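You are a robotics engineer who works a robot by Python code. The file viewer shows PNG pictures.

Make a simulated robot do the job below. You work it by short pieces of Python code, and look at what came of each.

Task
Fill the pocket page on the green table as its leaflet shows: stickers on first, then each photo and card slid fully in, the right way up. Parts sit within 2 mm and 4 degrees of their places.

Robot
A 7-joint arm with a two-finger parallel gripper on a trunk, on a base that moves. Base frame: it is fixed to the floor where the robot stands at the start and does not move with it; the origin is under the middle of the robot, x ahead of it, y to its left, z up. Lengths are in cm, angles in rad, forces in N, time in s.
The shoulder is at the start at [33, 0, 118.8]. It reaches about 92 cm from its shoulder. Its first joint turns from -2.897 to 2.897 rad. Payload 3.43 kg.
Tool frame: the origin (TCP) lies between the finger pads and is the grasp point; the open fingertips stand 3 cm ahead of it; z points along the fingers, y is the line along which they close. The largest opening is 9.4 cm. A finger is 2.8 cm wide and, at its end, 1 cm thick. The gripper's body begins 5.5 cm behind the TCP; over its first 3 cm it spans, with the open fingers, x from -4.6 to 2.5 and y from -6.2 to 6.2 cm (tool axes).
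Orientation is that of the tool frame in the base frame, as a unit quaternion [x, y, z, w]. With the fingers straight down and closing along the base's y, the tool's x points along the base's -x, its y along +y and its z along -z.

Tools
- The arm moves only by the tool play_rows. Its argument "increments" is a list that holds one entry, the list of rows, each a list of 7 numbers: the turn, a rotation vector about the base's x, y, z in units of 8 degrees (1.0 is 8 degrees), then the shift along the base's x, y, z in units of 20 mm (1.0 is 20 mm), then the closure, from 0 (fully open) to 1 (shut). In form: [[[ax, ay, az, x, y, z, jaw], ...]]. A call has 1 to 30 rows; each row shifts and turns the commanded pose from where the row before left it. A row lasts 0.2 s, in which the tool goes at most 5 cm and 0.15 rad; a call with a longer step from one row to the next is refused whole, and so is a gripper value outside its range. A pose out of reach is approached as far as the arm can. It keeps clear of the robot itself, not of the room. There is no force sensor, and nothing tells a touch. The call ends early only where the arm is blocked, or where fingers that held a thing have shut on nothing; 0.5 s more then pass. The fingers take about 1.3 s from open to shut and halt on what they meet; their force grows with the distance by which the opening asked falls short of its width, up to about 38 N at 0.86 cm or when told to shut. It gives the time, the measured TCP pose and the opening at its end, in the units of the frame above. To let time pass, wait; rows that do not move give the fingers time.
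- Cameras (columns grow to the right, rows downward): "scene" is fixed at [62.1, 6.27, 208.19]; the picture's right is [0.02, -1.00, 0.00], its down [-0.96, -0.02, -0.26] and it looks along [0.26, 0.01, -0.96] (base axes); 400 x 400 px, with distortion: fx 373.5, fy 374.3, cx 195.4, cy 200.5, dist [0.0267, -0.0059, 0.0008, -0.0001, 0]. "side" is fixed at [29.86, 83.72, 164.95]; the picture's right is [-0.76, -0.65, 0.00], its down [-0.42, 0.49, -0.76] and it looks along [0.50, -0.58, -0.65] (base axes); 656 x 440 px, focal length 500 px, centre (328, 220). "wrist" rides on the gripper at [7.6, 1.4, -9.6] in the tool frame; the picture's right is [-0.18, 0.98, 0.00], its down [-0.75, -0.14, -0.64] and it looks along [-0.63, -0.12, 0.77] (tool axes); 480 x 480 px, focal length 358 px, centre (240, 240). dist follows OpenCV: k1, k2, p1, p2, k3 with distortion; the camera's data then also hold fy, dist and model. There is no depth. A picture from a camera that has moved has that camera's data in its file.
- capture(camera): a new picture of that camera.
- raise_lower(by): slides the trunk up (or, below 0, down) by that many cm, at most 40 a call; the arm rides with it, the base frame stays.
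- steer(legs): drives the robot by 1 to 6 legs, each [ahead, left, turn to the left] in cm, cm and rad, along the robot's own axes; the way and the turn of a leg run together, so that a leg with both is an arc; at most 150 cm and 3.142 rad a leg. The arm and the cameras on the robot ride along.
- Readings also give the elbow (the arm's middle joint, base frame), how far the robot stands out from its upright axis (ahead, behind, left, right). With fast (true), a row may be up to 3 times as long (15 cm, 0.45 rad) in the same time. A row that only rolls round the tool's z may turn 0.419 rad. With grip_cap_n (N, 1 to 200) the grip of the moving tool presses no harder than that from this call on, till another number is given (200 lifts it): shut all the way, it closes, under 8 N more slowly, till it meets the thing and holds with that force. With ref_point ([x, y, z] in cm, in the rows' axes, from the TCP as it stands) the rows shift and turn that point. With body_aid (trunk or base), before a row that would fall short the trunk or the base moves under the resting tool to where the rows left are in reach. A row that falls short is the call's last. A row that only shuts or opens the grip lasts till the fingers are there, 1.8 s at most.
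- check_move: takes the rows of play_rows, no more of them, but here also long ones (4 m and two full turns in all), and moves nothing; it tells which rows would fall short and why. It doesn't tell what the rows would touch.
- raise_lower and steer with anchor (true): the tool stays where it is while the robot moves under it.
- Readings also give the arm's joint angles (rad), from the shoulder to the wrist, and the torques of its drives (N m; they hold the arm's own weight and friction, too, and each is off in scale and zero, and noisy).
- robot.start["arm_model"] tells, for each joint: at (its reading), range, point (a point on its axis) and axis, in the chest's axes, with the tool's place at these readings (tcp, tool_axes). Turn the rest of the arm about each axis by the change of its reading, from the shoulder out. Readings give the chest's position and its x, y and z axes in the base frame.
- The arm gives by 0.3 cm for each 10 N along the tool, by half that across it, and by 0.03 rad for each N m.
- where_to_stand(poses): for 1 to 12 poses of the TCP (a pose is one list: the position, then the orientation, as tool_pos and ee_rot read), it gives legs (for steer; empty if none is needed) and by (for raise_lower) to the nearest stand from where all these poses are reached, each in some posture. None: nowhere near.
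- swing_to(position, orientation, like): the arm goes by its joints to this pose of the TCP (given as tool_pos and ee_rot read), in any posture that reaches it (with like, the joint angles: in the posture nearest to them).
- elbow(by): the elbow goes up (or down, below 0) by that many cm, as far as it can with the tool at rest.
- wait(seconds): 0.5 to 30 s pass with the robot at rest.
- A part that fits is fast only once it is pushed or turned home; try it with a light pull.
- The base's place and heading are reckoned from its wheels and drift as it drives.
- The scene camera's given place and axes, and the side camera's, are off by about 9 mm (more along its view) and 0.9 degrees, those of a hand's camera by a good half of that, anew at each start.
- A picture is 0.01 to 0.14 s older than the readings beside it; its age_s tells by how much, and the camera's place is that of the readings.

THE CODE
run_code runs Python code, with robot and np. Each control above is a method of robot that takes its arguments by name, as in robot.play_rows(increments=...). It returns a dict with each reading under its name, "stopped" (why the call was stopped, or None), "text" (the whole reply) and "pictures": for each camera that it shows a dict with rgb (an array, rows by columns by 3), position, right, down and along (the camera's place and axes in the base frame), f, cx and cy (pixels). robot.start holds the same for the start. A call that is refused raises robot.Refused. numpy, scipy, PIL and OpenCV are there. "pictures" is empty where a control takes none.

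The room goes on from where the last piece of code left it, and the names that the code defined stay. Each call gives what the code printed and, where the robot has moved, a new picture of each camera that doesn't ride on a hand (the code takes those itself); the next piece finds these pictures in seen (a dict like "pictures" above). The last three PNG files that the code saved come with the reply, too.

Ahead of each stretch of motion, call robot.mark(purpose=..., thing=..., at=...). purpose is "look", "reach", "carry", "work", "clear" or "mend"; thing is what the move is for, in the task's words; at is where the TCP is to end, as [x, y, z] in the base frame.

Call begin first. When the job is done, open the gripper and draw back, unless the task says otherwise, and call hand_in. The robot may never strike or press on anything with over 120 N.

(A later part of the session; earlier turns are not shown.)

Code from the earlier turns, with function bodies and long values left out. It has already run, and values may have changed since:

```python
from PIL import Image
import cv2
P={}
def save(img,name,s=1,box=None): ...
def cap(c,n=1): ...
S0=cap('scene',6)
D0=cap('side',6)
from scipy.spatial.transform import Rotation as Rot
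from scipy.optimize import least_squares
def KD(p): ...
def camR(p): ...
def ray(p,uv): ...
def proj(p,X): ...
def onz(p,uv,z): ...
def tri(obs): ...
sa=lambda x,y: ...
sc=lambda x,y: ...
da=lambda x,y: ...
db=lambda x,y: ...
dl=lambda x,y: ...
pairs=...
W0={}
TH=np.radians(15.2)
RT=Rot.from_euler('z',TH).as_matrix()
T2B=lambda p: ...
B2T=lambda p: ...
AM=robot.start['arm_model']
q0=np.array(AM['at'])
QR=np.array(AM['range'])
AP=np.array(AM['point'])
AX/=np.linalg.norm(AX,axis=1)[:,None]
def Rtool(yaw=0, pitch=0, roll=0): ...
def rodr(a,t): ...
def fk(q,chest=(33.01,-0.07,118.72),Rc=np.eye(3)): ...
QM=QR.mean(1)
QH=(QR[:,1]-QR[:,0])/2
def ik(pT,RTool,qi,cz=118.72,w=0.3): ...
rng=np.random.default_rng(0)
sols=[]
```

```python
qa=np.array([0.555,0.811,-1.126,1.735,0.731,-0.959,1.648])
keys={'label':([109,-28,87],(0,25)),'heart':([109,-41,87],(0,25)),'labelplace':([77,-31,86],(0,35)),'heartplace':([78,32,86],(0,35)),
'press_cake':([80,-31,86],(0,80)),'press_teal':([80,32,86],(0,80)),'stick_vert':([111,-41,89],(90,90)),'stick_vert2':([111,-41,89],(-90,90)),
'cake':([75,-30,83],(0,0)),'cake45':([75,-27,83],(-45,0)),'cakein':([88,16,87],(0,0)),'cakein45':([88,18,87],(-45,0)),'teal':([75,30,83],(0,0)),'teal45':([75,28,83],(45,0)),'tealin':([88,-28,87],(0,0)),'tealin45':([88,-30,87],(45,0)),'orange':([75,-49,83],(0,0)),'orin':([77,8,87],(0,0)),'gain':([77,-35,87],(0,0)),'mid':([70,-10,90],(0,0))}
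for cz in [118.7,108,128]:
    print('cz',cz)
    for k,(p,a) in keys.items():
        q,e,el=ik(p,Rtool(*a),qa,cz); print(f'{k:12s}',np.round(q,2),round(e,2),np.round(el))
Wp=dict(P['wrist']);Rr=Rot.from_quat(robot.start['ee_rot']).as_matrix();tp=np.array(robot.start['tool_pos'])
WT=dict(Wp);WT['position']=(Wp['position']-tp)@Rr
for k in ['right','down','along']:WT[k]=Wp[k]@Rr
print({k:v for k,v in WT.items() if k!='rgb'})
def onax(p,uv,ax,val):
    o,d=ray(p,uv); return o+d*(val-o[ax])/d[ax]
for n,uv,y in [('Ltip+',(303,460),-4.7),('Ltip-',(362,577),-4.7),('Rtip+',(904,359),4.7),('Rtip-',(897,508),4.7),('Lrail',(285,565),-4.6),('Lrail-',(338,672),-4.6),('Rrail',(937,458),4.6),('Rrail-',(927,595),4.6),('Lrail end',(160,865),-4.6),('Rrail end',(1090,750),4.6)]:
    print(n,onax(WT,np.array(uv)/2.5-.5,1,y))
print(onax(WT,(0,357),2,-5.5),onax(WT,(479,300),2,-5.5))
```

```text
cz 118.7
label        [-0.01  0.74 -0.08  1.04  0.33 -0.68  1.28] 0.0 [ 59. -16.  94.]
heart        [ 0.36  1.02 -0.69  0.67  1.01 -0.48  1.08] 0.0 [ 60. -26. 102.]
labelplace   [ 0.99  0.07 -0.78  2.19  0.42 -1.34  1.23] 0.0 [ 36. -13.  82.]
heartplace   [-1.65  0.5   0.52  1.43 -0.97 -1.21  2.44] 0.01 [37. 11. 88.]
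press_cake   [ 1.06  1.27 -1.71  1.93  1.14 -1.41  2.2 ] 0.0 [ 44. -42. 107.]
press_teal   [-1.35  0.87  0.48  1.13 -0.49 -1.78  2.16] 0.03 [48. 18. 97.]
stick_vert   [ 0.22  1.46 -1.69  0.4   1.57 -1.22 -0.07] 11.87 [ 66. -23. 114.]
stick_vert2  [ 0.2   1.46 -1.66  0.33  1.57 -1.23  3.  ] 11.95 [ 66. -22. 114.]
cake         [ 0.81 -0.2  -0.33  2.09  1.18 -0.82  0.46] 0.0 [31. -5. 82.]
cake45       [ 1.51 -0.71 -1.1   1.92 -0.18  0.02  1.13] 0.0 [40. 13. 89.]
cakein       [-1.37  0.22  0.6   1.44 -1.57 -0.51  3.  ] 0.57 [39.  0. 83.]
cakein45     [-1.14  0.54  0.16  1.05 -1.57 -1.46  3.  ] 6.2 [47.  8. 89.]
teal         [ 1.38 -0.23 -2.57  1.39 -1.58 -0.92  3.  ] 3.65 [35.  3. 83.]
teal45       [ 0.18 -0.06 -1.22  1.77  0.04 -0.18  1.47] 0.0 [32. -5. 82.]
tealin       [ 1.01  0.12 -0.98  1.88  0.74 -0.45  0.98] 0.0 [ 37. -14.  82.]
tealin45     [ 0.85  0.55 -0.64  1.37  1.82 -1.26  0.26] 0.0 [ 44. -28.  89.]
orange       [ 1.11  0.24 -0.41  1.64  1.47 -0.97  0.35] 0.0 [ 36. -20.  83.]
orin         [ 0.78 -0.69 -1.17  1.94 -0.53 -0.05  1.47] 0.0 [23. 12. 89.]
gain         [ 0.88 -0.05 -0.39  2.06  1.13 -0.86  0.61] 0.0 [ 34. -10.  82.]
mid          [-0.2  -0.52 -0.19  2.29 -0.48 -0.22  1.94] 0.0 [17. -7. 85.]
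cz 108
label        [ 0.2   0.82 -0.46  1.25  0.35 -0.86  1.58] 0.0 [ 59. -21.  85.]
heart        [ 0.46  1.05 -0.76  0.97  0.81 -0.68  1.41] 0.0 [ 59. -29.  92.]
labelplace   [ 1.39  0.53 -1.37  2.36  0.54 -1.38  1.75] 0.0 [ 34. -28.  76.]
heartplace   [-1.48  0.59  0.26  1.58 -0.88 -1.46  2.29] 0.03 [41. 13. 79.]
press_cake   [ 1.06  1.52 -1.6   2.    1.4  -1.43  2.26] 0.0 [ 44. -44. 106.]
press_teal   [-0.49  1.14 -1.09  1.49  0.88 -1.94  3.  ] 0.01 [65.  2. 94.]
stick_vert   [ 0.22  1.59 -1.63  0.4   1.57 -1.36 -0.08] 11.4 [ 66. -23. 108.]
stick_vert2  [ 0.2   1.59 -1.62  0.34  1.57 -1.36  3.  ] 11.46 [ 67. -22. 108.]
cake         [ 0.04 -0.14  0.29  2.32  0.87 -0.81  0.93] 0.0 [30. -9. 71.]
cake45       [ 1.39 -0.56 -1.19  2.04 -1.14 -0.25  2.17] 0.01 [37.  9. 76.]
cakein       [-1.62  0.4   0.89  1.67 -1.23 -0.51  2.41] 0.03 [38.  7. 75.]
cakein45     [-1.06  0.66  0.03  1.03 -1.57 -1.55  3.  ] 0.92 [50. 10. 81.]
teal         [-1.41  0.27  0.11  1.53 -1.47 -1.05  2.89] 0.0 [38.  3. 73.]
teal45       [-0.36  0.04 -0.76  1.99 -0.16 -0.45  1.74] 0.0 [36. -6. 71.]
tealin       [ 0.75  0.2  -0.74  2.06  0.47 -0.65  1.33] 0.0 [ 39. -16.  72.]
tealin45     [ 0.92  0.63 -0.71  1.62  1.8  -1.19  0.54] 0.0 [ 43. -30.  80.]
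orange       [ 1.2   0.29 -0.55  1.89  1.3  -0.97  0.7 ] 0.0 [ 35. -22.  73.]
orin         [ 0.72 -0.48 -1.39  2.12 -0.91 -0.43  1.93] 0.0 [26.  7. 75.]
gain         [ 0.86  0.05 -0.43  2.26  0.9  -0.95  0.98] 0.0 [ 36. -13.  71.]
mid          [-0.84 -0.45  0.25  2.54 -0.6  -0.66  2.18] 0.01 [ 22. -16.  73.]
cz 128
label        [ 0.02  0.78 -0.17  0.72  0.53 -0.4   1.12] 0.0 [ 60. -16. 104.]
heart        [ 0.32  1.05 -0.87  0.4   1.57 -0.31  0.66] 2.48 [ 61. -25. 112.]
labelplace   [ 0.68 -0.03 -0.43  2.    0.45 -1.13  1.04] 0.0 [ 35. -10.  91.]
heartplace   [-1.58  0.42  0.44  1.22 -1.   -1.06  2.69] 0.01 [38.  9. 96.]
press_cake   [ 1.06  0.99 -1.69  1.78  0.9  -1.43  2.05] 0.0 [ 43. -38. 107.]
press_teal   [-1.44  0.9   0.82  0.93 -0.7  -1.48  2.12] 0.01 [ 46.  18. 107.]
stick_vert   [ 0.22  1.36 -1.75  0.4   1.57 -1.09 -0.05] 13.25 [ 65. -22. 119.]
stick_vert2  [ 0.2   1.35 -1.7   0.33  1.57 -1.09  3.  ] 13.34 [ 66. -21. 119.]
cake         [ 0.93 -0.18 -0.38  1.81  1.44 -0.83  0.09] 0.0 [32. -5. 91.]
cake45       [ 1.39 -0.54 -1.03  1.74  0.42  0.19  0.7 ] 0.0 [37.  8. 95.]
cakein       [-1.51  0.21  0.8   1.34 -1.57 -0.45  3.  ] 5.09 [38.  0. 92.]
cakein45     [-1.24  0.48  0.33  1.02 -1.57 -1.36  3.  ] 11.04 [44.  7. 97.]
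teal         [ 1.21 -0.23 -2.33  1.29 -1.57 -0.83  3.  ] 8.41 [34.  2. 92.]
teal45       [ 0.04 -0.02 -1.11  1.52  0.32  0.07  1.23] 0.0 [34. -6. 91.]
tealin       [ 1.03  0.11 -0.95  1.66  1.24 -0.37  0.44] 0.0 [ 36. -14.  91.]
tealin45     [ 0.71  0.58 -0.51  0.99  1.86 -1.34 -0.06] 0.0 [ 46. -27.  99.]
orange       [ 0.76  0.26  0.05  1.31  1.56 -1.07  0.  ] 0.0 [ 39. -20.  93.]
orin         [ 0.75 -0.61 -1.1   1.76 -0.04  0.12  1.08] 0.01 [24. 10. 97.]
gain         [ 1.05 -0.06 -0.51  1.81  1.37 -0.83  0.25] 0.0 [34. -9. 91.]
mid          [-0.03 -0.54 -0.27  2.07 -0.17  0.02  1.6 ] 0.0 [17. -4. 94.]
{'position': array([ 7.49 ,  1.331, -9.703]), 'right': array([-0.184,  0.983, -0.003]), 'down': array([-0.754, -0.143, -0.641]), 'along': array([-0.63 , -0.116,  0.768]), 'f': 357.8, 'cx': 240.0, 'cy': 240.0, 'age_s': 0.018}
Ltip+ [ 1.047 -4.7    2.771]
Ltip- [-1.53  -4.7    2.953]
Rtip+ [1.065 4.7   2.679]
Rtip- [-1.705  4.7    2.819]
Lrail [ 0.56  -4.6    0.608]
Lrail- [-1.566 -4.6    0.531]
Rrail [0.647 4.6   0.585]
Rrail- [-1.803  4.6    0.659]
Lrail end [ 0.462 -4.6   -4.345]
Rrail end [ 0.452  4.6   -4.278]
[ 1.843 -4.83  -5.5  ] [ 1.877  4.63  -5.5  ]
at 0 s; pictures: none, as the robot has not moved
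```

```python
from scipy.spatial.transform import Slerp
from scipy.interpolate import PchipInterpolator
a,b,c=[W0[k] for k in ['lfTL','lfTR','lfBL']];ln=np.cross(b-a,c-a);ln/=np.linalg.norm(ln)
def onpl(p,uv,a,n):
    o,d=ray(p,uv);return o+d*((a-o)@n)/(d@n)
for uv in [(388,375),(535,340),(562,428),(422,462),(580,337),(700,310),(718,395),(605,420)]: print(B2T(onpl(S0,sa(*uv),a,ln)))
def Rdown(yaw=0,pitch=90,roll=0):
    # fingers close along v; camera on the robot's side
    return Rtool(yaw,pitch,0)@Rot.from_euler('z',-90+roll,degrees=True).as_matrix()
print(Rdown())
ST={'p':B2T(robot.start['tool_pos']),'R':RT.T@Rot.from_quat([0,1,0,0]).as_matrix(),'jaw':0.0,'last':robot.start}
def meas(r=None):
    r=r or ST['last'];return B2T(r['tool_pos']),RT.T@Rot.from_quat(r['ee_rot']).as_matrix()
def mkrows(wps,v=3.5,w=0.11,nmin=2,ease=True,start=None):
    s0=start or ST
    ps=[np.array(s0['p'],float)];Rs=[s0['R']];js=[s0['jaw']]
    for wp in wps:
        ps.append(np.array(wp[0],float));Rs.append(wp[1] if len(wp)>1 and wp[1] is not None else Rs[-1]);js.append(wp[2] if len(wp)>2 and wp[2] is not None else js[-1])
    ps=np.array(ps)
    d=[max(np.linalg.norm(ps[i+1]-ps[i])/(wps[i][3] if len(wps[i])>3 else v),Rot.from_matrix(Rs[i+1]@Rs[i].T).magnitude()/w,0.3) for i in range(len(wps))]
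    s=np.r_[0,np.cumsum(d)];pi=PchipInterpolator(s,ps);sl=Slerp(s,Rot.from_matrix(Rs))
    n=max(nmin,int(np.ceil(s[-1]+(1.5 if ease else 0))))
    while True:
        wt=np.ones(n)
        if ease and n>=4: wt[0]=wt[-1]=0.4;wt[1]=wt[-2]=0.8
        t=np.clip(np.r_[0,np.cumsum(wt)]/wt.sum()*s[-1],0,s[-1])
        pp=pi(t);RR=sl(t);jj=np.interp(t,s,js)
        dp=np.diff(pp,axis=0);dr=(RR[1:]*RR[:-1].inv()).as_rotvec()
        if np.linalg.norm(dp,axis=1).max()<4.9 and np.linalg.norm(dr,axis=1).max()<0.147: break
        n+=1
    rows=np.c_[T2B(dr)/np.radians(8),T2B(dp)/2,jj[1:]]
    return rows,pp[1:],RR[1:]
def report(r):
    ST['last']=r;p,R=meas(r)
    print('t',r['time'],'stopped',r['stopped'],'meas',p,'err',p-ST['p'],'rot err deg',np.degrees(Rot.from_matrix(R@ST['R'].T).as_rotvec()),'w',r['gripper_width'])
    print('   q',r['joint angles'],'tau',r['joint torques'],'chest',r['chest position'],'base',r['robot x, y, heading'])
def chk(wps,**k):
    rows,pp,RR=mkrows(wps,**k)
    if len(rows)>30:
        idx=np.unique(np.linspace(0,len(rows)-1,30).astype(int))
        p2=np.r_[[ST['p']],pp[idx]];R2=Rot.from_matrix(np.r_[[ST['R']],RR[idx].as_matrix()])
        r2=np.c_[T2B((R2[1:]*R2[:-1].inv()).as_rotvec())/np.radians(8),T2B(np.diff(p2,axis=0))/2,rows[idx,6]]
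    else: r2=rows
    print(len(rows),'rows:',robot.check_move(increments=[r2.tolist()])['text'])
def go(wps,kw={},**k):
    rows,pp,RR=mkrows(wps,**k)
    nch=int(np.ceil(len(rows)/30))
    for idx in np.array_split(np.arange(len(rows)),nch):
        r=robot.play_rows(increments=[rows[idx].tolist()],**kw)
        ST['p']=pp[idx[-1]];ST['R']=RR[int(idx[-1])].as_matrix();ST['jaw']=float(rows[idx[-1],6])
        if r['stopped']:
            print(r['text']);break
    report(r);return r
def mark(purpose,thing,pT): robot.mark(purpose=purpose,thing=thing,at=[float(x) for x in T2B(pT)])
def toT(p):
    q=dict(p)
    for k in ['position','right','down','along']: q[k]=B2T(p[k])
    return q
SH={}
def shot(name,n=3):
    SH[name]=dict(w=toT(cap('wrist',n)),s=toT(cap('scene',n)),d=toT(cap('side',n)),cmd=(ST['p'].copy(),ST['R'].copy()),meas=meas(),r={k:v for k,v in ST['last'].items() if k!='pictures'})
    return SH[name]
shot('start')
def wcam(p,R):
    q=dict(WT);q['position']=np.array(p)+R@WT['position']
    for k in ['right','down','along']:q[k]=R@WT[k]
    return q
WP1=([80,-27,103],Rdown(0,80));WP2=([104.5,-6,96],Rdown(0,66))
for wp in (WP1,WP2):
    cm=wcam(*wp);print(cm['position'])
    for k in ['cakeFL','cakeBR','pgFL','pgMR','pgT1','star','heart','orFR']: print(k,proj(cm,B2T(W0[k])))
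    print(proj(cm,[B2T(onpl(S0,sa(*uv),a,ln)) for uv in [(388,375),(535,340),(562,428),(422,462),(580,337),(700,310),(718,395),(605,420)]]))
chk([WP1]);chk([WP1,WP2])
```

```text
[112.911  11.     90.755]
[112.995  -1.536  90.91 ]
[108.086  -1.557  82.059]
[107.995  11.1    81.893]
[112.638  -5.235  90.267]
[112.623 -15.648  90.242]
[107.913 -15.758  81.751]
[107.978  -5.419  81.866]
[[-1.  0.  0.]
 [ 0.  1.  0.]
 [-0.  0. -1.]]
[ 70.939 -25.669 111.255]
cakeFL [[204.916 -29.072]]
cakeBR [[ 70.966 143.735]]
pgFL [[ 787.8   -109.998]]
pgMR [[321.267 147.366]]
pgT1 [[405.13  220.647]]
star [[222.166 297.066]]
heart [[175.864 303.549]]
orFR [[-158.612   58.604]]
[[617.613 289.691]
 [500.321 304.756]
 [478.475 221.929]
 [590.553 204.582]
 [465.582 302.323]
 [375.835 312.545]
 [360.225 235.811]
 [445.183 224.842]]
[ 93.711  -4.669 101.817]
cakeFL [[2912.829 2274.127]]
cakeBR [[-1806.359  -471.485]]
pgFL [[ 106.987 1195.217]]
pgMR [[-1206.62   -758.396]]
pgT1 [[ -6.932 -20.481]]
star [[-131.055  209.928]]
heart [[-200.578  223.829]]
orFR [[34986.646 10850.322]]
[[554.935 171.127]
 [330.223 208.379]
 [306.212  39.048]
 [536.223 -12.187]
 [267.724 205.743]
 [108.477 230.066]
 [ 81.892  79.78 ]
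 [241.563  48.643]]
18 rows: every row is in reach
28 rows: every row is in reach
at 0 s; pictures: scene, side
```

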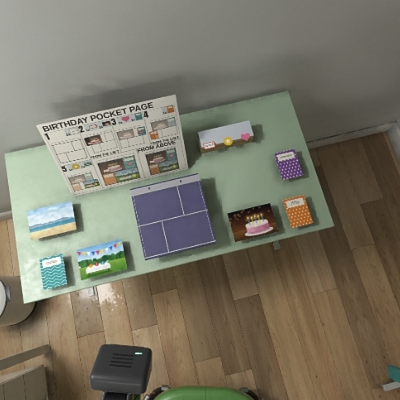

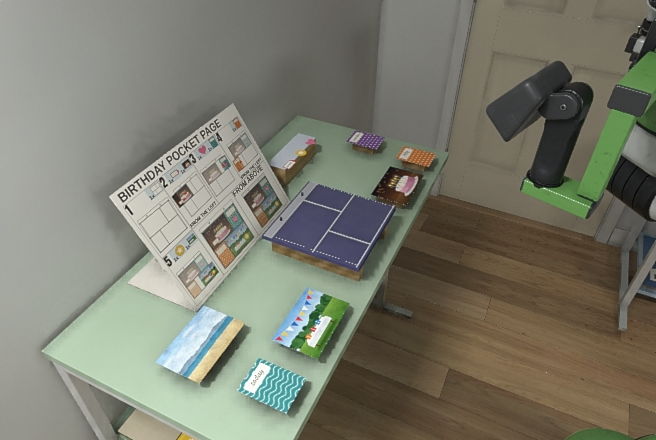

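```python
WP1=([77,-29,102],Rdown(0,80));WP2=([105.5,-8.5,94.5],Rdown(0,67))
mark('look','leaflet',WP2[0])
r=go([WP1])
print(r['text'])
s=shot('w1')
save(s['w'],'a.png',2.5);save(s['d'],'b.png',4,(330,20,656,280));save(s['s'],'c.png',5,(170,150,370,400))
```

```text
t 4.0 stopped None meas [ 77.178 -29.072 101.82 ] err [ 0.178 -0.072 -0.18 ] rot err deg [ 0.289 -0.103 -0.183] w 9.39
   q [1.112, 1.667, -1.56, 2.128, 1.541, -1.4, 0.768] tau [0.64, 16.81, 8.29, -2.87, -1.19, 0.27, -0.16] chest [33.02, -0.06, 118.69] base [0.0, 0.2, 0.002]
time: 4.0
tool_pos: [82.1, -7.82, 101.82]
ee_rot: [-0.13, 0.988, 0.014, 0.087]
gripper_width: 9.39
joint angles: [1.112, 1.667, -1.56, 2.128, 1.541, -1.4, 0.768]
joint torques: [0.64, 16.81, 8.29, -2.87, -1.19, 0.27, -0.16]
elbow: [52.74, -31.54, 122.26]
joints allow a turn about the tool's z of: [2.269, -3.665]
trunk travel left (down, up): [-38.3, 22.7]
robot x, y, heading: [0.0, 0.2, 0.002]
stands out: [85.9, 45.0, 29.0, 38.7]
chest position: [33.02, -0.06, 118.69]
chest axes: [[1.0, 0.0, -0.0002], [0.0, 1.0, 0.0], [0.0002, 0.0, 1.0]]
at 4 s; pictures: scene, side, a.png, b.png, c.png
```

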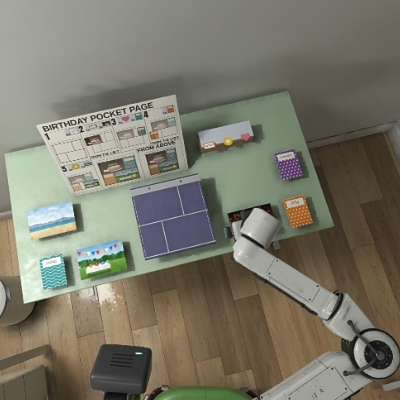

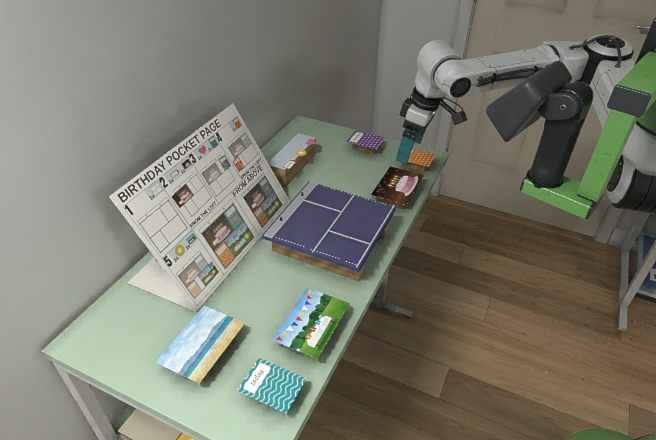

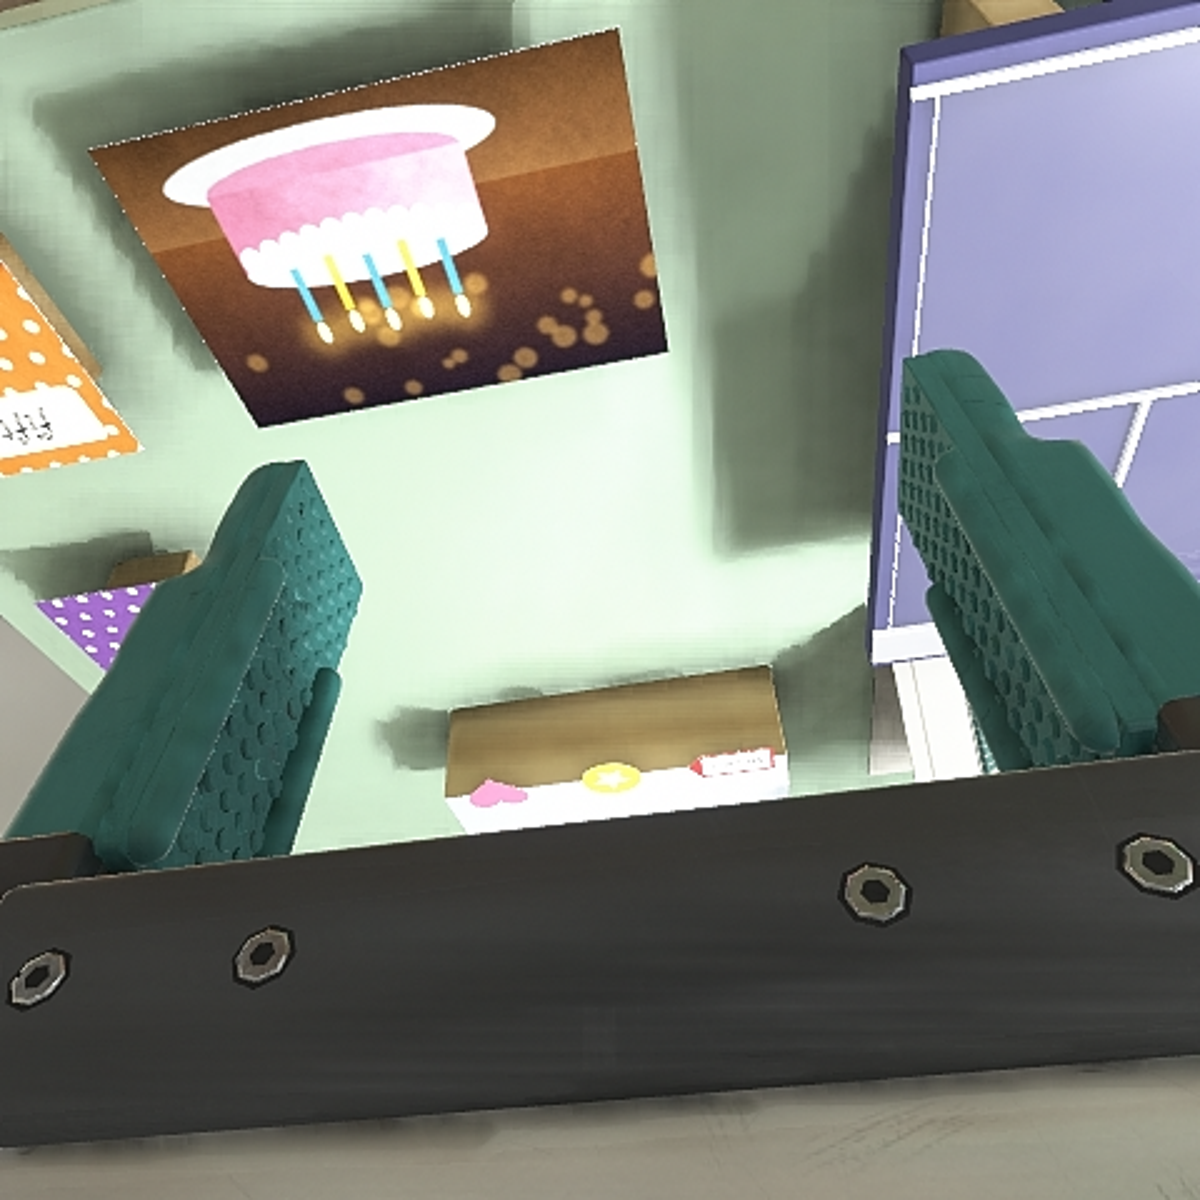

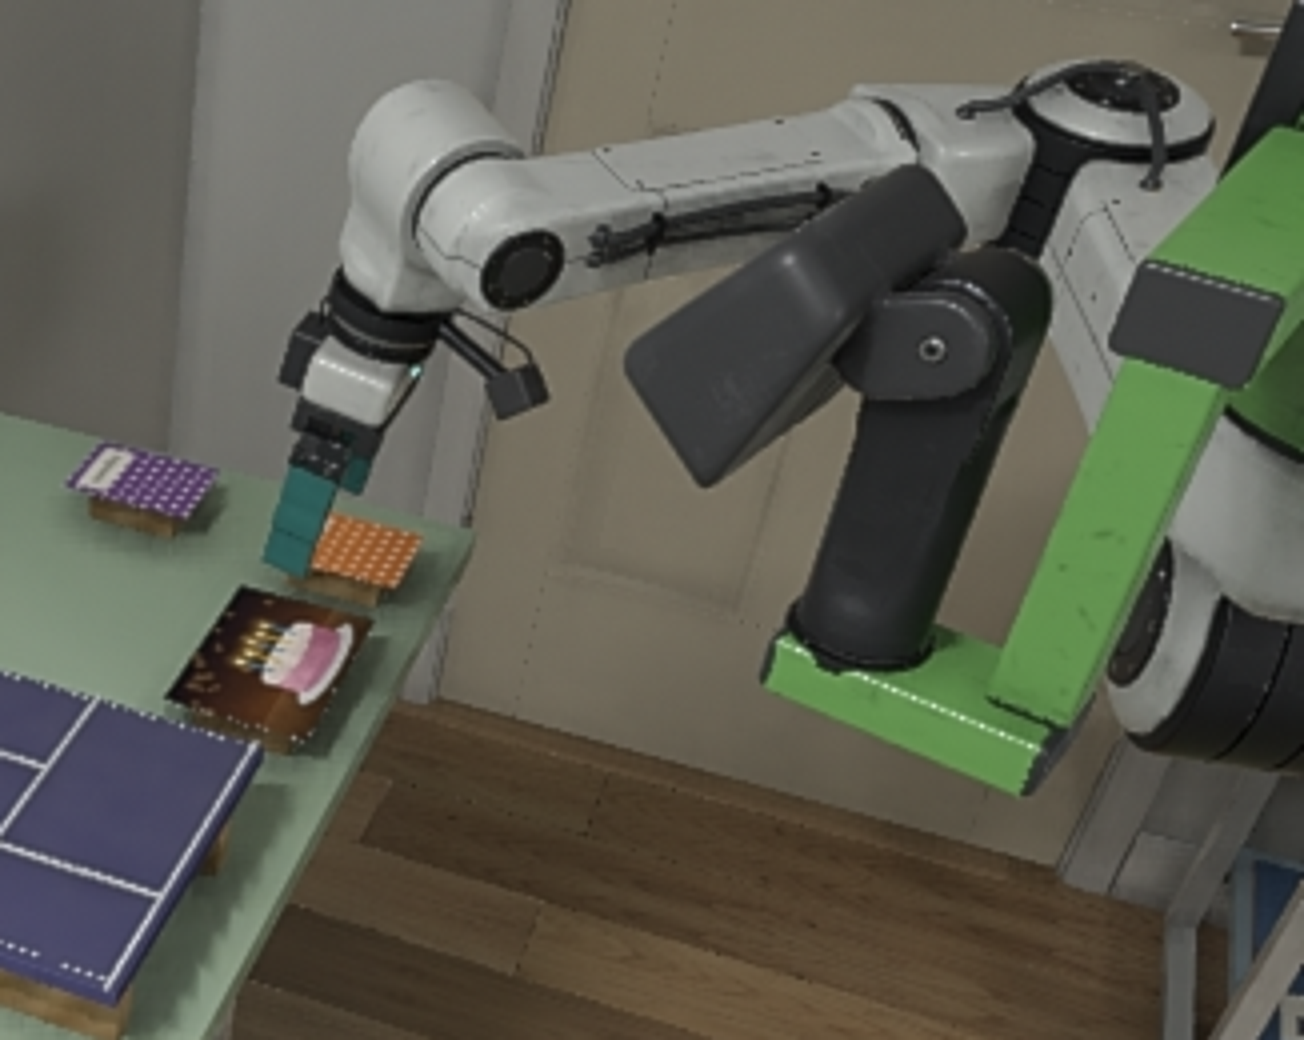

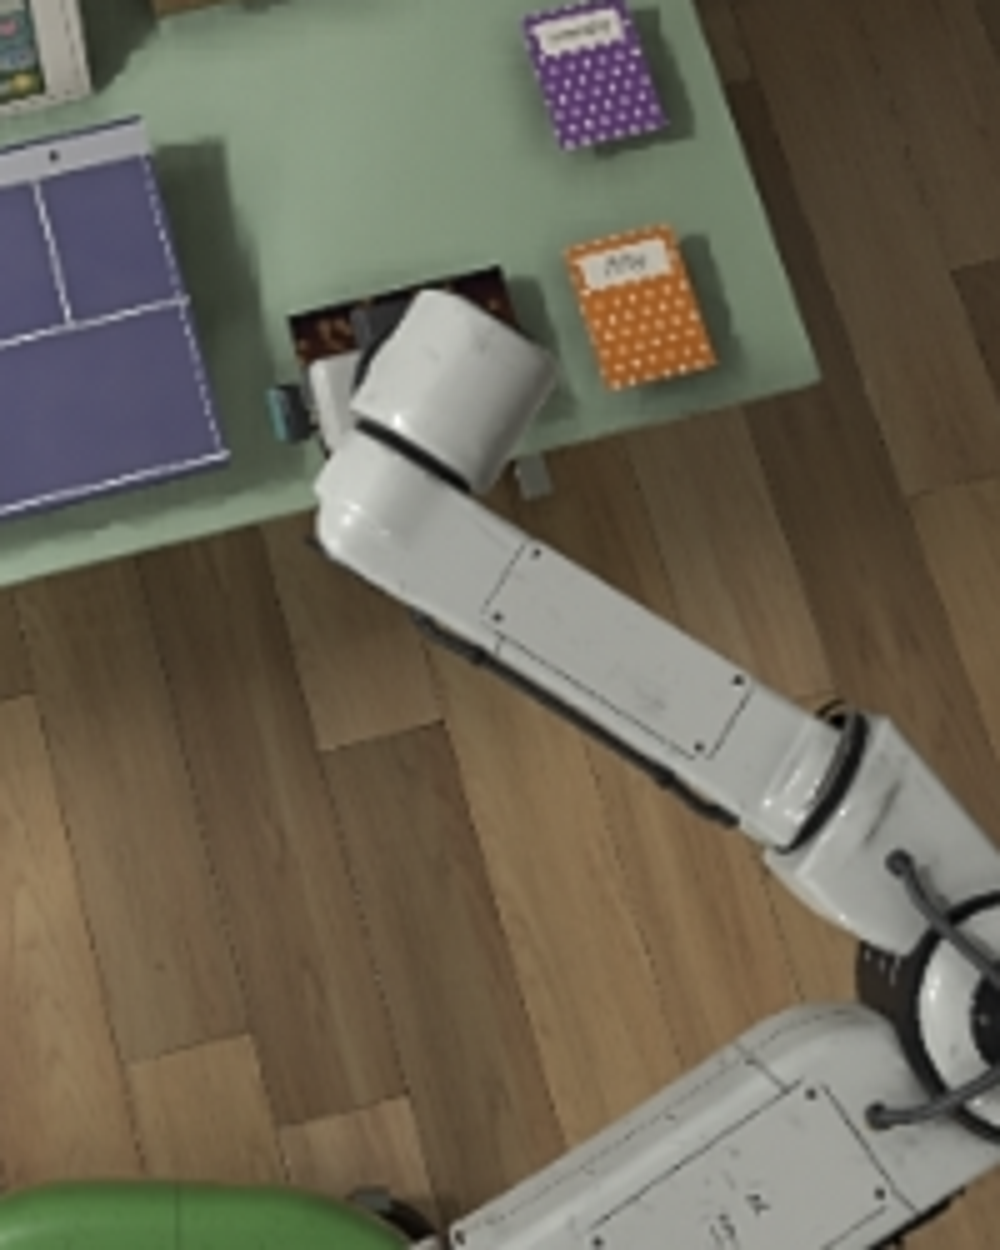

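```python
r=go([([90,-20,98.5],Rdown(0,74))])
s=shot('w2');save(s['w'],'a.png',2.5)
r=go([WP2])
s=shot('w3',6)
save(s['w'],'b.png',3);save(s['d'],'c.png',4,(180,40,500,300))
```

```text
t 5.7 stopped None meas [ 90.049 -20.103  98.25 ] err [ 0.049 -0.103 -0.25 ] rot err deg [ 0.225  0.2   -0.086] w 9.39
   q [0.735, 1.595, -1.648, 1.838, 1.365, -1.307, 0.874] tau [0.51, 18.56, 9.74, -1.82, -1.25, 0.42, -0.13] chest [33.02, -0.07, 118.67] base [0.0, 0.2, 0.002]
t 7.7 stopped None meas [105.677  -8.505  94.39 ] err [ 0.177 -0.005 -0.11 ] rot err deg [-0.138 -0.146 -0.209] w 9.39
   q [0.216, 1.506, -1.677, 1.194, 1.262, -1.155, 0.798] tau [0.79, 23.54, 7.95, -1.11, -1.22, 0.42, -0.11] chest [32.92, 0.04, 118.27] base [0.0, 0.2, 0.002]
at 8 s; pictures: scene, side, a.png, b.png, c.png
```

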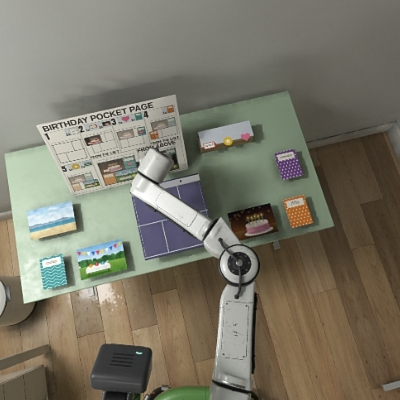

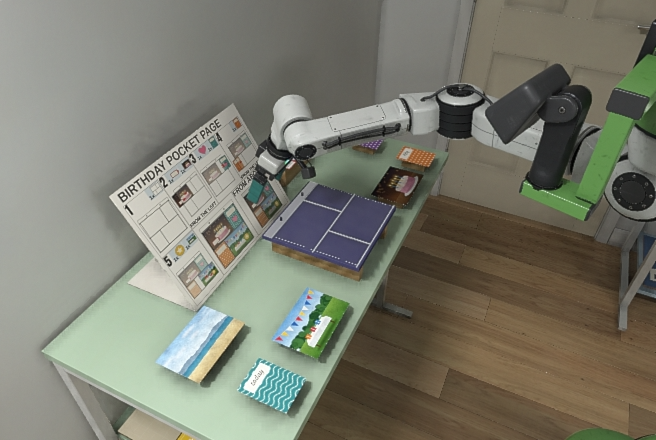

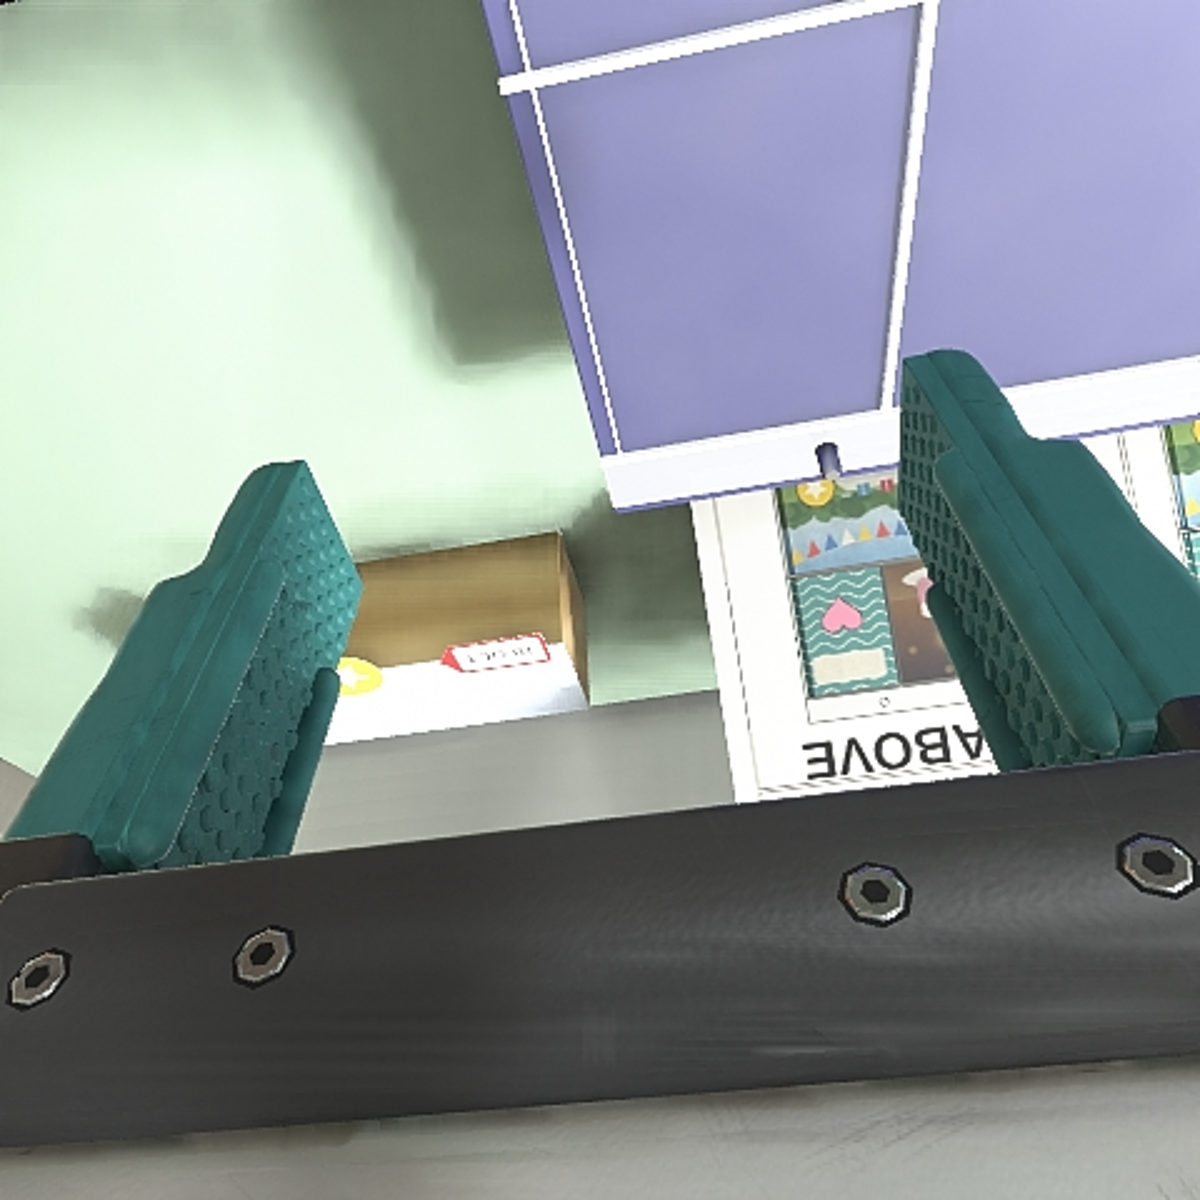

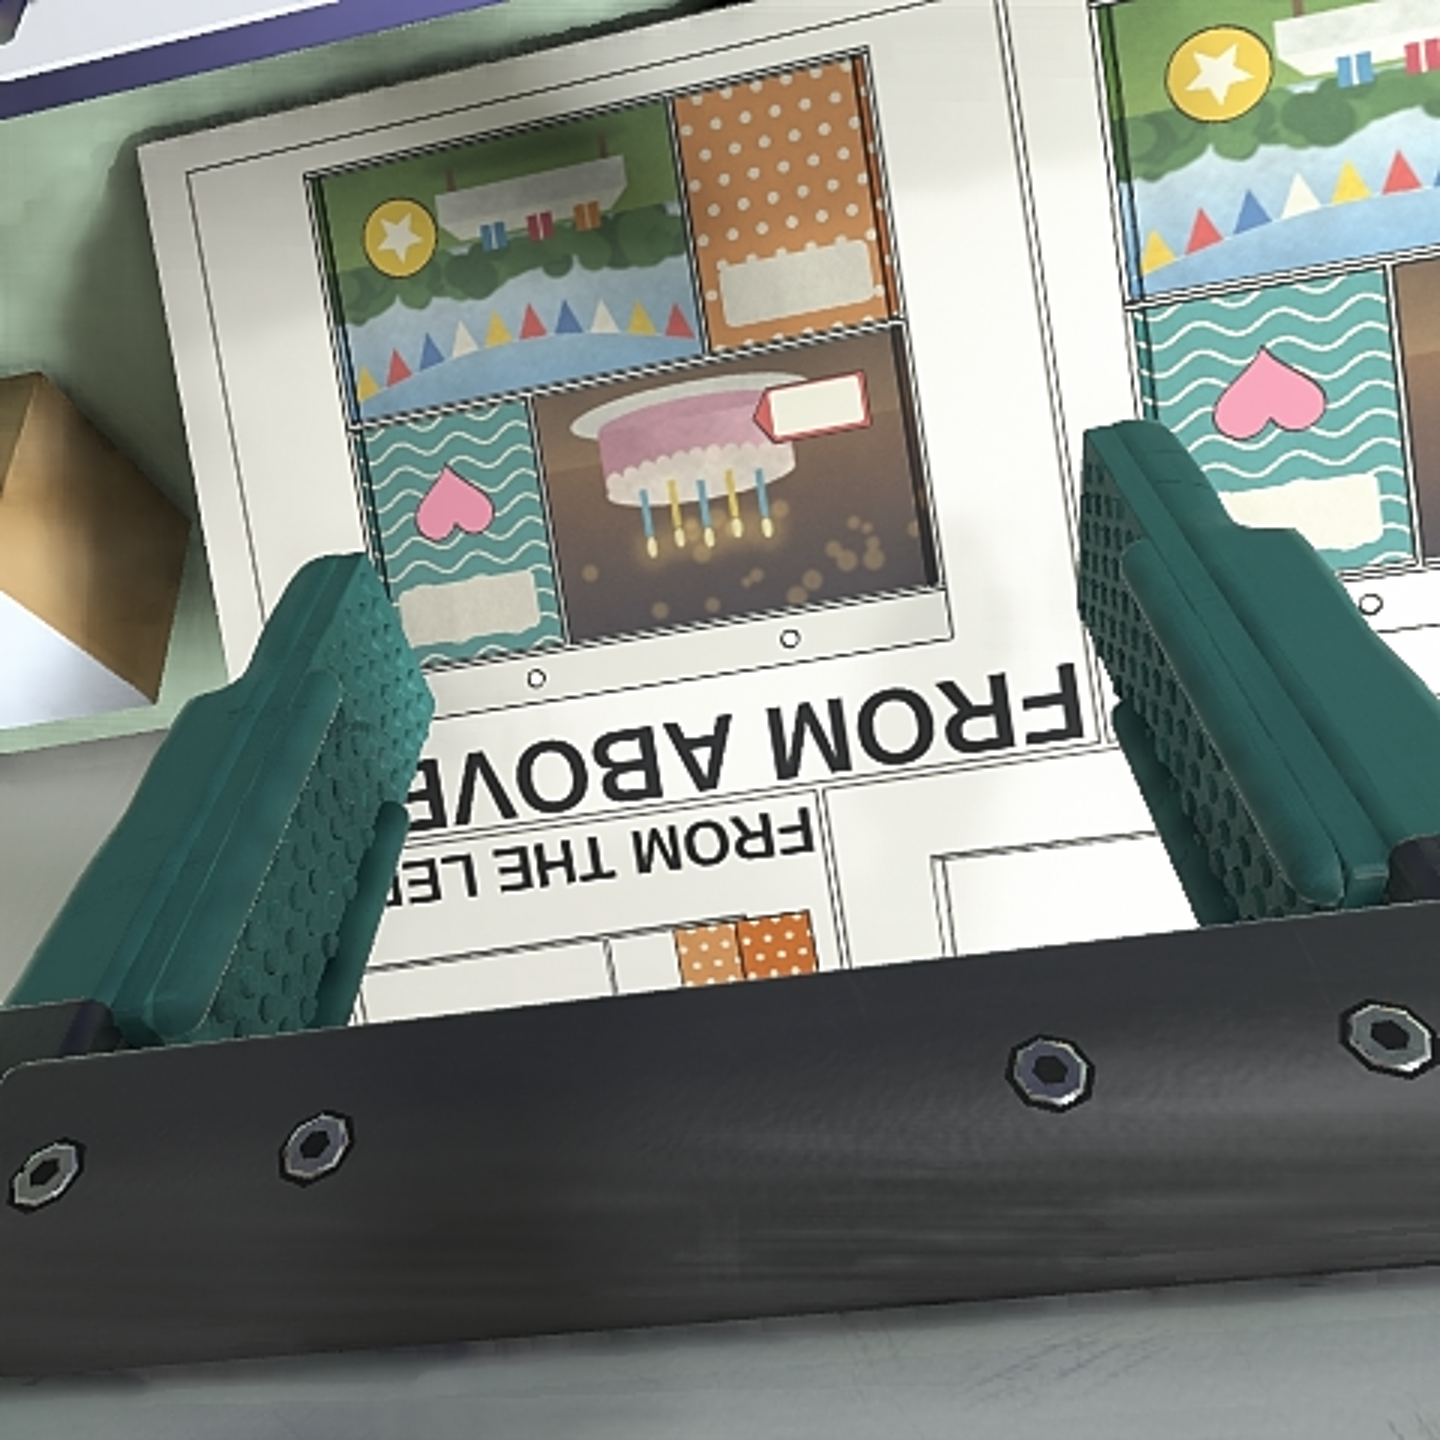

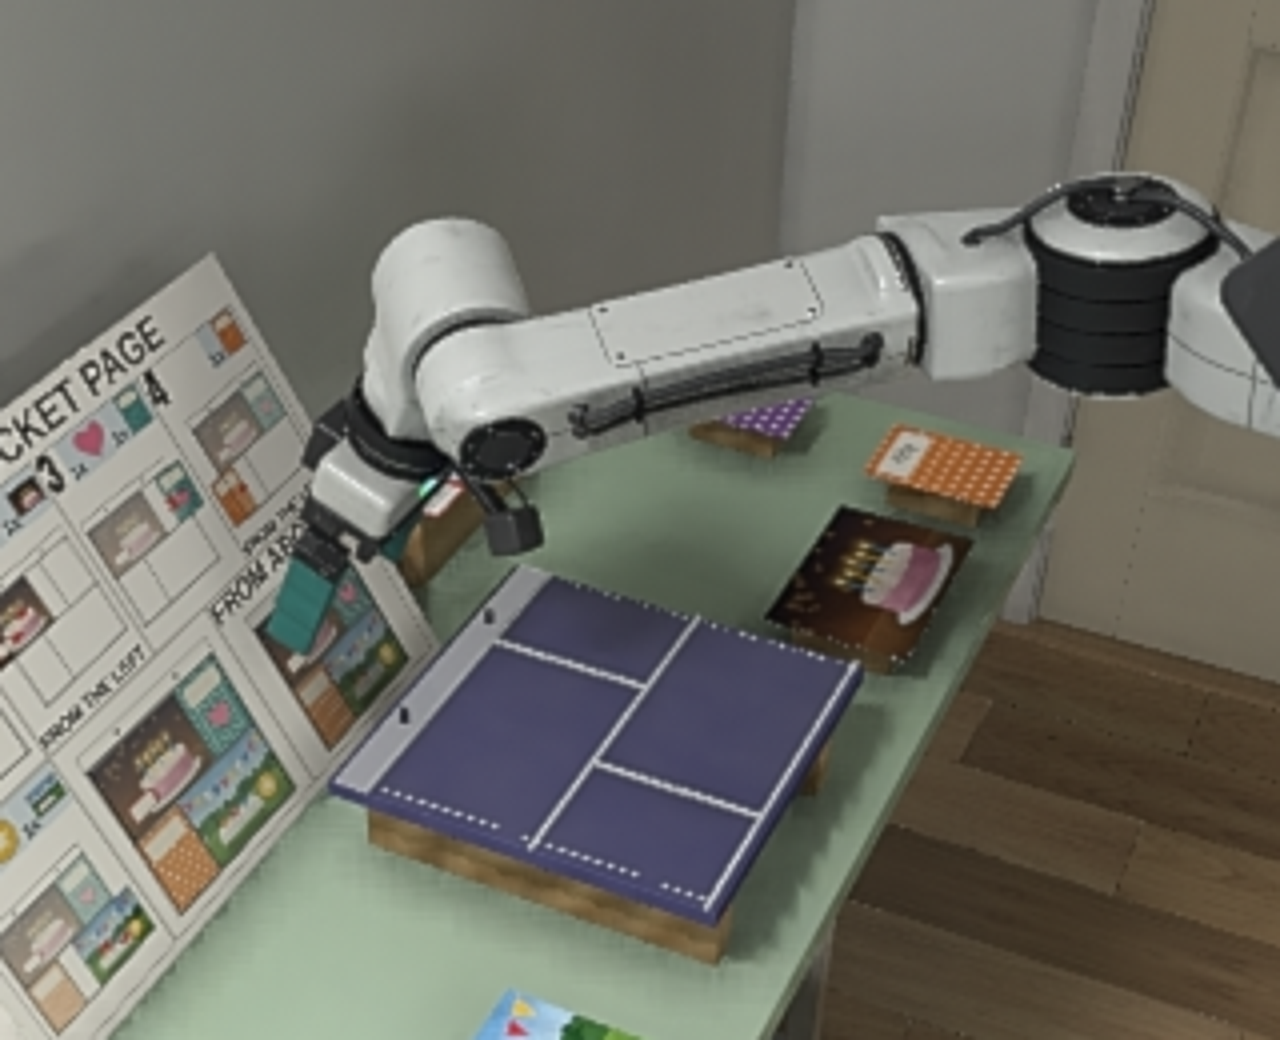

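```python
L=SH['w3']['w']['rgb']
def zoom(img,pts,name,r=12,s=14,cols=4,marks=None):
    if isinstance(img,dict): img=img['rgb']
    tiles=[]
    for i,(x,y) in enumerate(pts):
        M=np.array([[s,0,(r-x)*s],[0,s,(r-y)*s]],float)
        t=cv2.warpAffine(np.clip(img,0,255).astype(np.uint8),M,(2*r*s,2*r*s),flags=cv2.INTER_CUBIC)
        cv2.drawMarker(t,(r*s,r*s),(255,0,0),cv2.MARKER_CROSS,14,1)
        cv2.putText(t,f'{i}:{x:.1f},{y:.1f}',(3,14),0,0.5,(255,0,255),1);t[0]=0;t[:,0]=0
        tiles.append(t)
    while len(tiles)%cols: tiles.append(tiles[0]*0)
    Image.fromarray(np.vstack([np.hstack(tiles[i:i+cols]) for i in range(0,len(tiles),cols)])).save(name)
# page coords (x right, y up) approx: outer corners
src=np.array([(868,46),(303,175),(953,637),(349,428)],float)/3-0.5+1/6
dst=np.array([(0,0),(23.6,0),(0,23.5),(23.6,10.9)])
Hl=cv2.getPerspectiveTransform(src.astype(np.float32),dst.astype(np.float32))
A=np.array([[55,0,55],[0,-55,55*24.5],[0,0,1.]])
rect=cv2.warpPerspective(L.astype(np.uint8),A@Hl,(1410,1410),flags=cv2.INTER_CUBIC)
save(rect,'a.png')
```

```text
at 8 s; pictures: a.png
```

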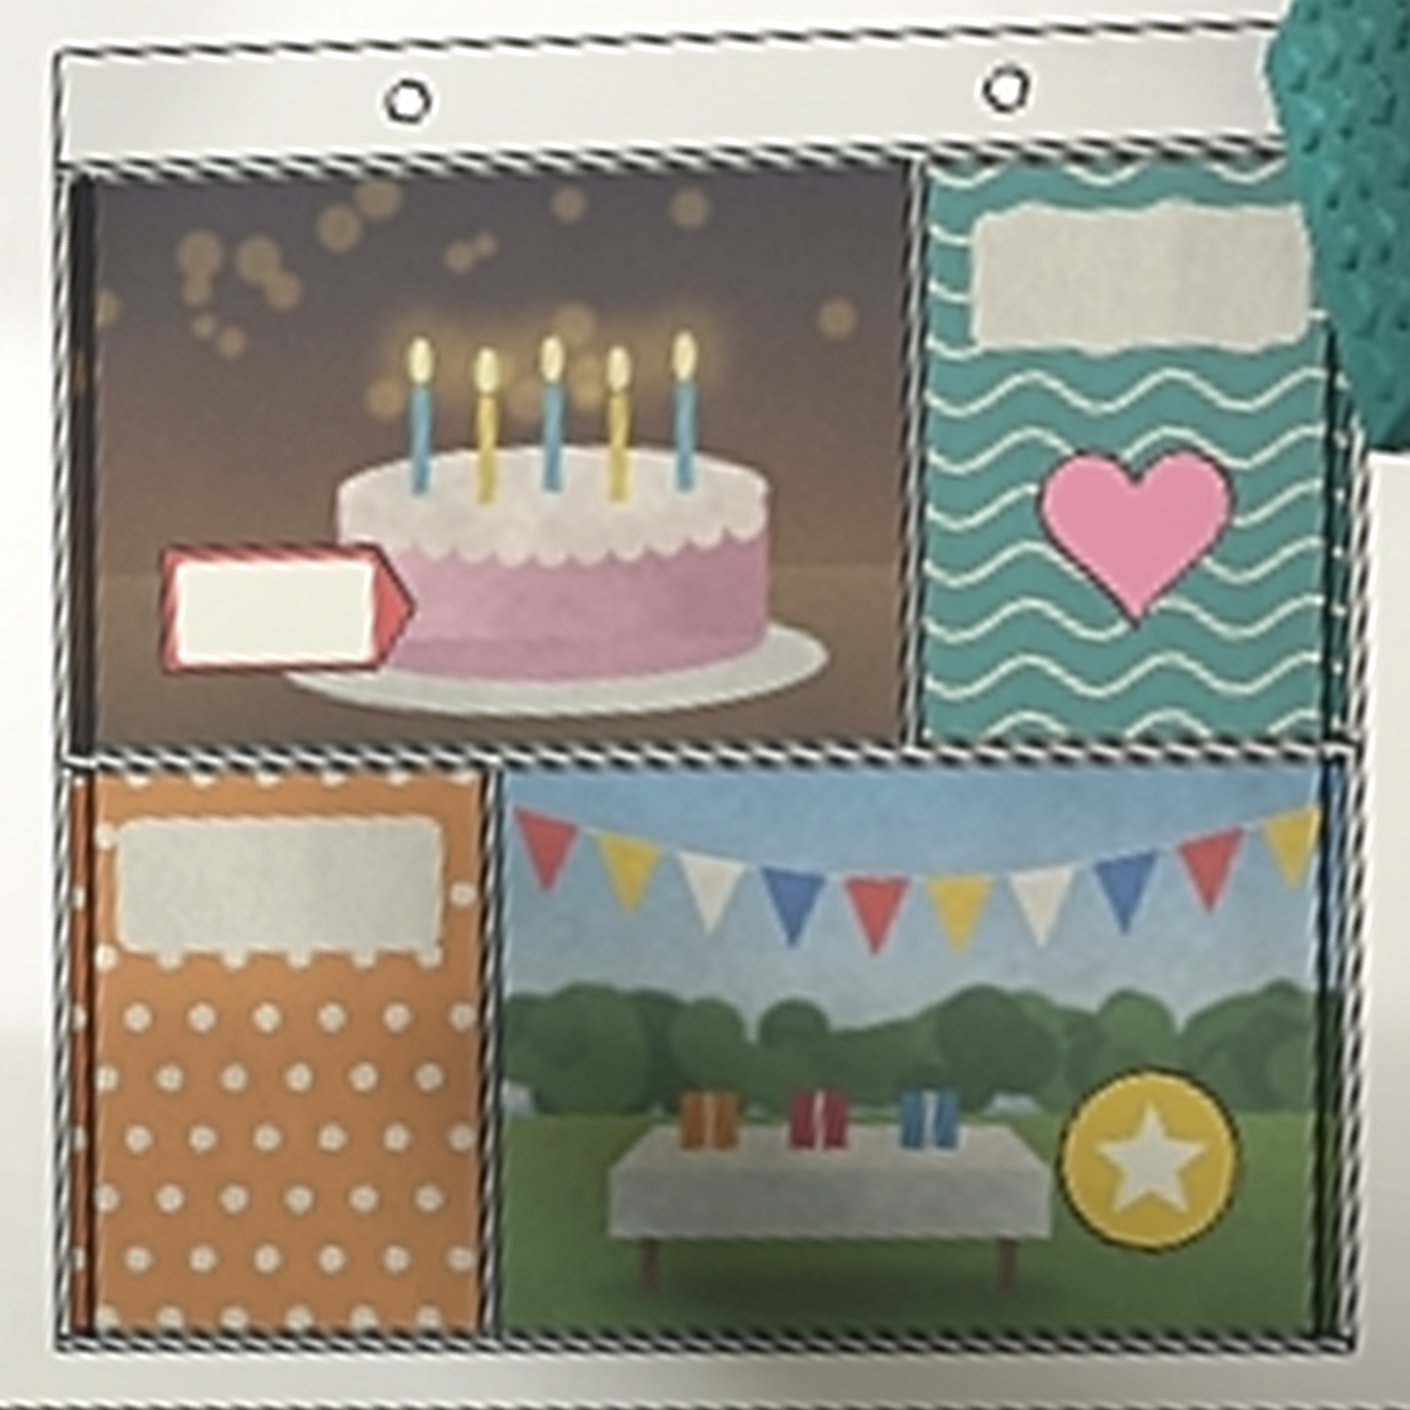

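```python
from scipy.ndimage import map_coordinates, gaussian_filter1d
def H(Hm,p):
    p=np.atleast_2d(np.array(p,float));q=np.c_[p,np.ones(len(p))]@Hm.T;return q[:,:2]/q[:,2:]
Lg=L.mean(2)
def prof(Hl,ax,rng_,span,img=Lg,step=0.02):
    t=np.arange(rng_[0],rng_[1],step);s=np.linspace(*span,80)
    T,S=np.meshgrid(t,s);pts=np.c_[T.ravel(),S.ravel()] if ax==0 else np.c_[S.ravel(),T.ravel()]
    uv=H(np.linalg.inv(Hl),pts);return t,map_coordinates(img,[uv[:,1],uv[:,0]],order=3).reshape(T.shape).mean(0)
def darkline(Hl,ax,c,spans,w=0.25):
    out=[]
    for sp in spans:
        cc=c(np.mean(sp)) if callable(c) else c
        t,p=prof(Hl,ax,(cc-w,cc+w),sp);m=t[np.argmin(gaussian_filter1d(p,2))]
        out.append((m,np.mean(sp)) if ax==0 else (np.mean(sp),m))
    return H(np.linalg.inv(Hl),out)
def fitline(p):
    c=p.mean(0);d=np.linalg.svd(p-c)[2][1];return np.r_[d,-d@c]
def inter(a,b):
    x=np.cross(a,b);return x[:2]/x[2]
sp=lambda a,b:[(x,x+2) for x in np.arange(a,b-1.9,1)]
ll=darkline(Hl,0,0.05,sp(1,23),0.15);lr=darkline(Hl,0,lambda y:23.6+0.0*y,sp(1,10),0.2);lb=darkline(Hl,1,-0.05,sp(1,23),0.17);lt=darkline(Hl,1,lambda x:23.55+x*0.027,sp(1,21))
for l in (ll,lr,lb,lt): print(H(Hl,l).T)
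ll,lr,lb,lt=map(fitline,(ll,lr,lb,lt))
src=np.array([inter(ll,lb),inter(lr,lb),inter(ll,lt),inter(lr,lt)])
Hl=cv2.getPerspectiveTransform(src.astype(np.float32),np.float32([(0,0),(23.6,0),(0,23.6),(23.6,23.6)]))
rect=cv2.warpPerspective(L.astype(np.uint8),A@Hl,(1410,1410),flags=cv2.INTER_CUBIC)
save(rect,'a.png')
from scipy.signal import argrelmin
for ax,r_,s_ in [(0,(-1,1.5),(1,7)),(0,(7,9),(1,7)),(0,(22,24.5),(6.5,10)),(0,(15,16.5),(11.5,17)),(1,(-1,1),(1,7)),(1,(-1,1),(15,22)),(1,(9.8,11.5),(1,7)),(1,(9.8,11.5),(16,22)),(1,(20.5,24.5),(1,5)),(1,(20.5,24.5),(18,21))]:
    t,p=prof(Hl,ax,r_,s_);i=argrelmin(p,order=5)[0];print(ax,s_,[(round(t[k],2),int(p[k])) for k in i])
```

```text
[[ 0.06  0.06  0.06  0.04  0.04  0.06  0.04  0.04  0.04  0.06  0.04  0.04  0.04  0.04  0.04  0.04  0.04  0.02  0.02  0.04  0.04]
 [ 2.    3.    4.    5.    6.    7.    8.    9.   10.   11.   12.   13.   14.   15.   16.   17.   18.   19.   20.   21.   22.  ]]
[[23.6  23.6  23.62 23.64 23.64 23.4  23.4  23.4 ]
 [ 2.    3.    4.    5.    6.    7.    8.    9.  ]]
[[ 2.    3.    4.    5.    6.    7.    8.    9.   10.   11.   12.   13.   14.   15.   16.   17.   18.   19.   20.   21.   22.  ]
 [ 0.    0.    0.   -0.02 -0.02 -0.02 -0.02 -0.02 -0.02 -0.02 -0.02 -0.02 -0.02 -0.02 -0.02 -0.02 -0.02 -0.02 -0.04 -0.02 -0.04]]
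[[ 2.     3.     4.     5.     6.     7.     8.     9.    10.    11.    12.    13.    14.    15.    16.    17.    18.    19.    20.   ]
 [23.594 23.601 23.628 23.655 23.682 23.709 23.736 23.763 23.77  23.797 23.824 23.851 23.878 23.885 23.912 23.939 23.966 23.993 24.   ]]
0 (1, 7) [(np.float64(-0.54), 226), (np.float64(-0.34), 225), (np.float64(0.0), 95), (np.float64(0.28), 65), (np.float64(0.6), 28), (np.float64(1.18), 127)]
0 (1, 7) [(np.float64(7.2), 109), (np.float64(7.54), 116), (np.float64(7.86), 49), (np.float64(8.16), 51), (np.float64(8.5), 91)]
0 (6.5, 10) [(np.float64(22.06), 151), (np.float64(22.8), 152), (np.float64(23.24), 47), (np.float64(23.56), 92), (np.float64(23.86), 128), (np.float64(24.26), 225)]
0 (11.5, 17) [(np.float64(15.24), 103), (np.float64(15.46), 102), (np.float64(15.78), 76), (np.float64(16.12), 87)]
1 (1, 7) [(np.float64(-0.82), 204), (np.float64(-0.6), 208), (np.float64(-0.3), 205), (np.float64(0.0), 88), (np.float64(0.24), 63), (np.float64(0.82), 118)]
1 (15, 22) [(np.float64(-0.8), 137), (np.float64(-0.32), 141), (np.float64(0.0), 60), (np.float64(0.24), 46), (np.float64(0.62), 66), (np.float64(0.84), 66)]
1 (1, 7) [(np.float64(9.92), 135), (np.float64(10.34), 85), (np.float64(10.66), 90), (np.float64(10.82), 91), (np.float64(11.24), 98)]
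1 (16, 22) [(np.float64(9.94), 148), (np.float64(10.32), 87), (np.float64(10.66), 81), (np.float64(10.96), 138), (np.float64(11.32), 119)]
1 (1, 5) [(np.float64(20.78), 86), (np.float64(21.02), 78), (np.float64(21.5), 118), (np.float64(21.82), 223), (np.float64(23.04), 223), (np.float64(23.28), 218), (np.float64(23.6), 97), (np.float64(23.94), 237), (np.float64(24.18), 240)]
1 (18, 21) [(np.float64(20.62), 123), (np.float64(21.2), 82), (np.float64(21.48), 123), (np.float64(21.82), 216), (np.float64(22.26), 210), (np.float64(22.52), 212), (np.float64(22.8), 204), (np.float64(23.26), 209), (np.float64(23.6), 93), (np.float64(23.94), 228), (np.float64(24.2), 232)]
at 8 s; pictures: a.png
```

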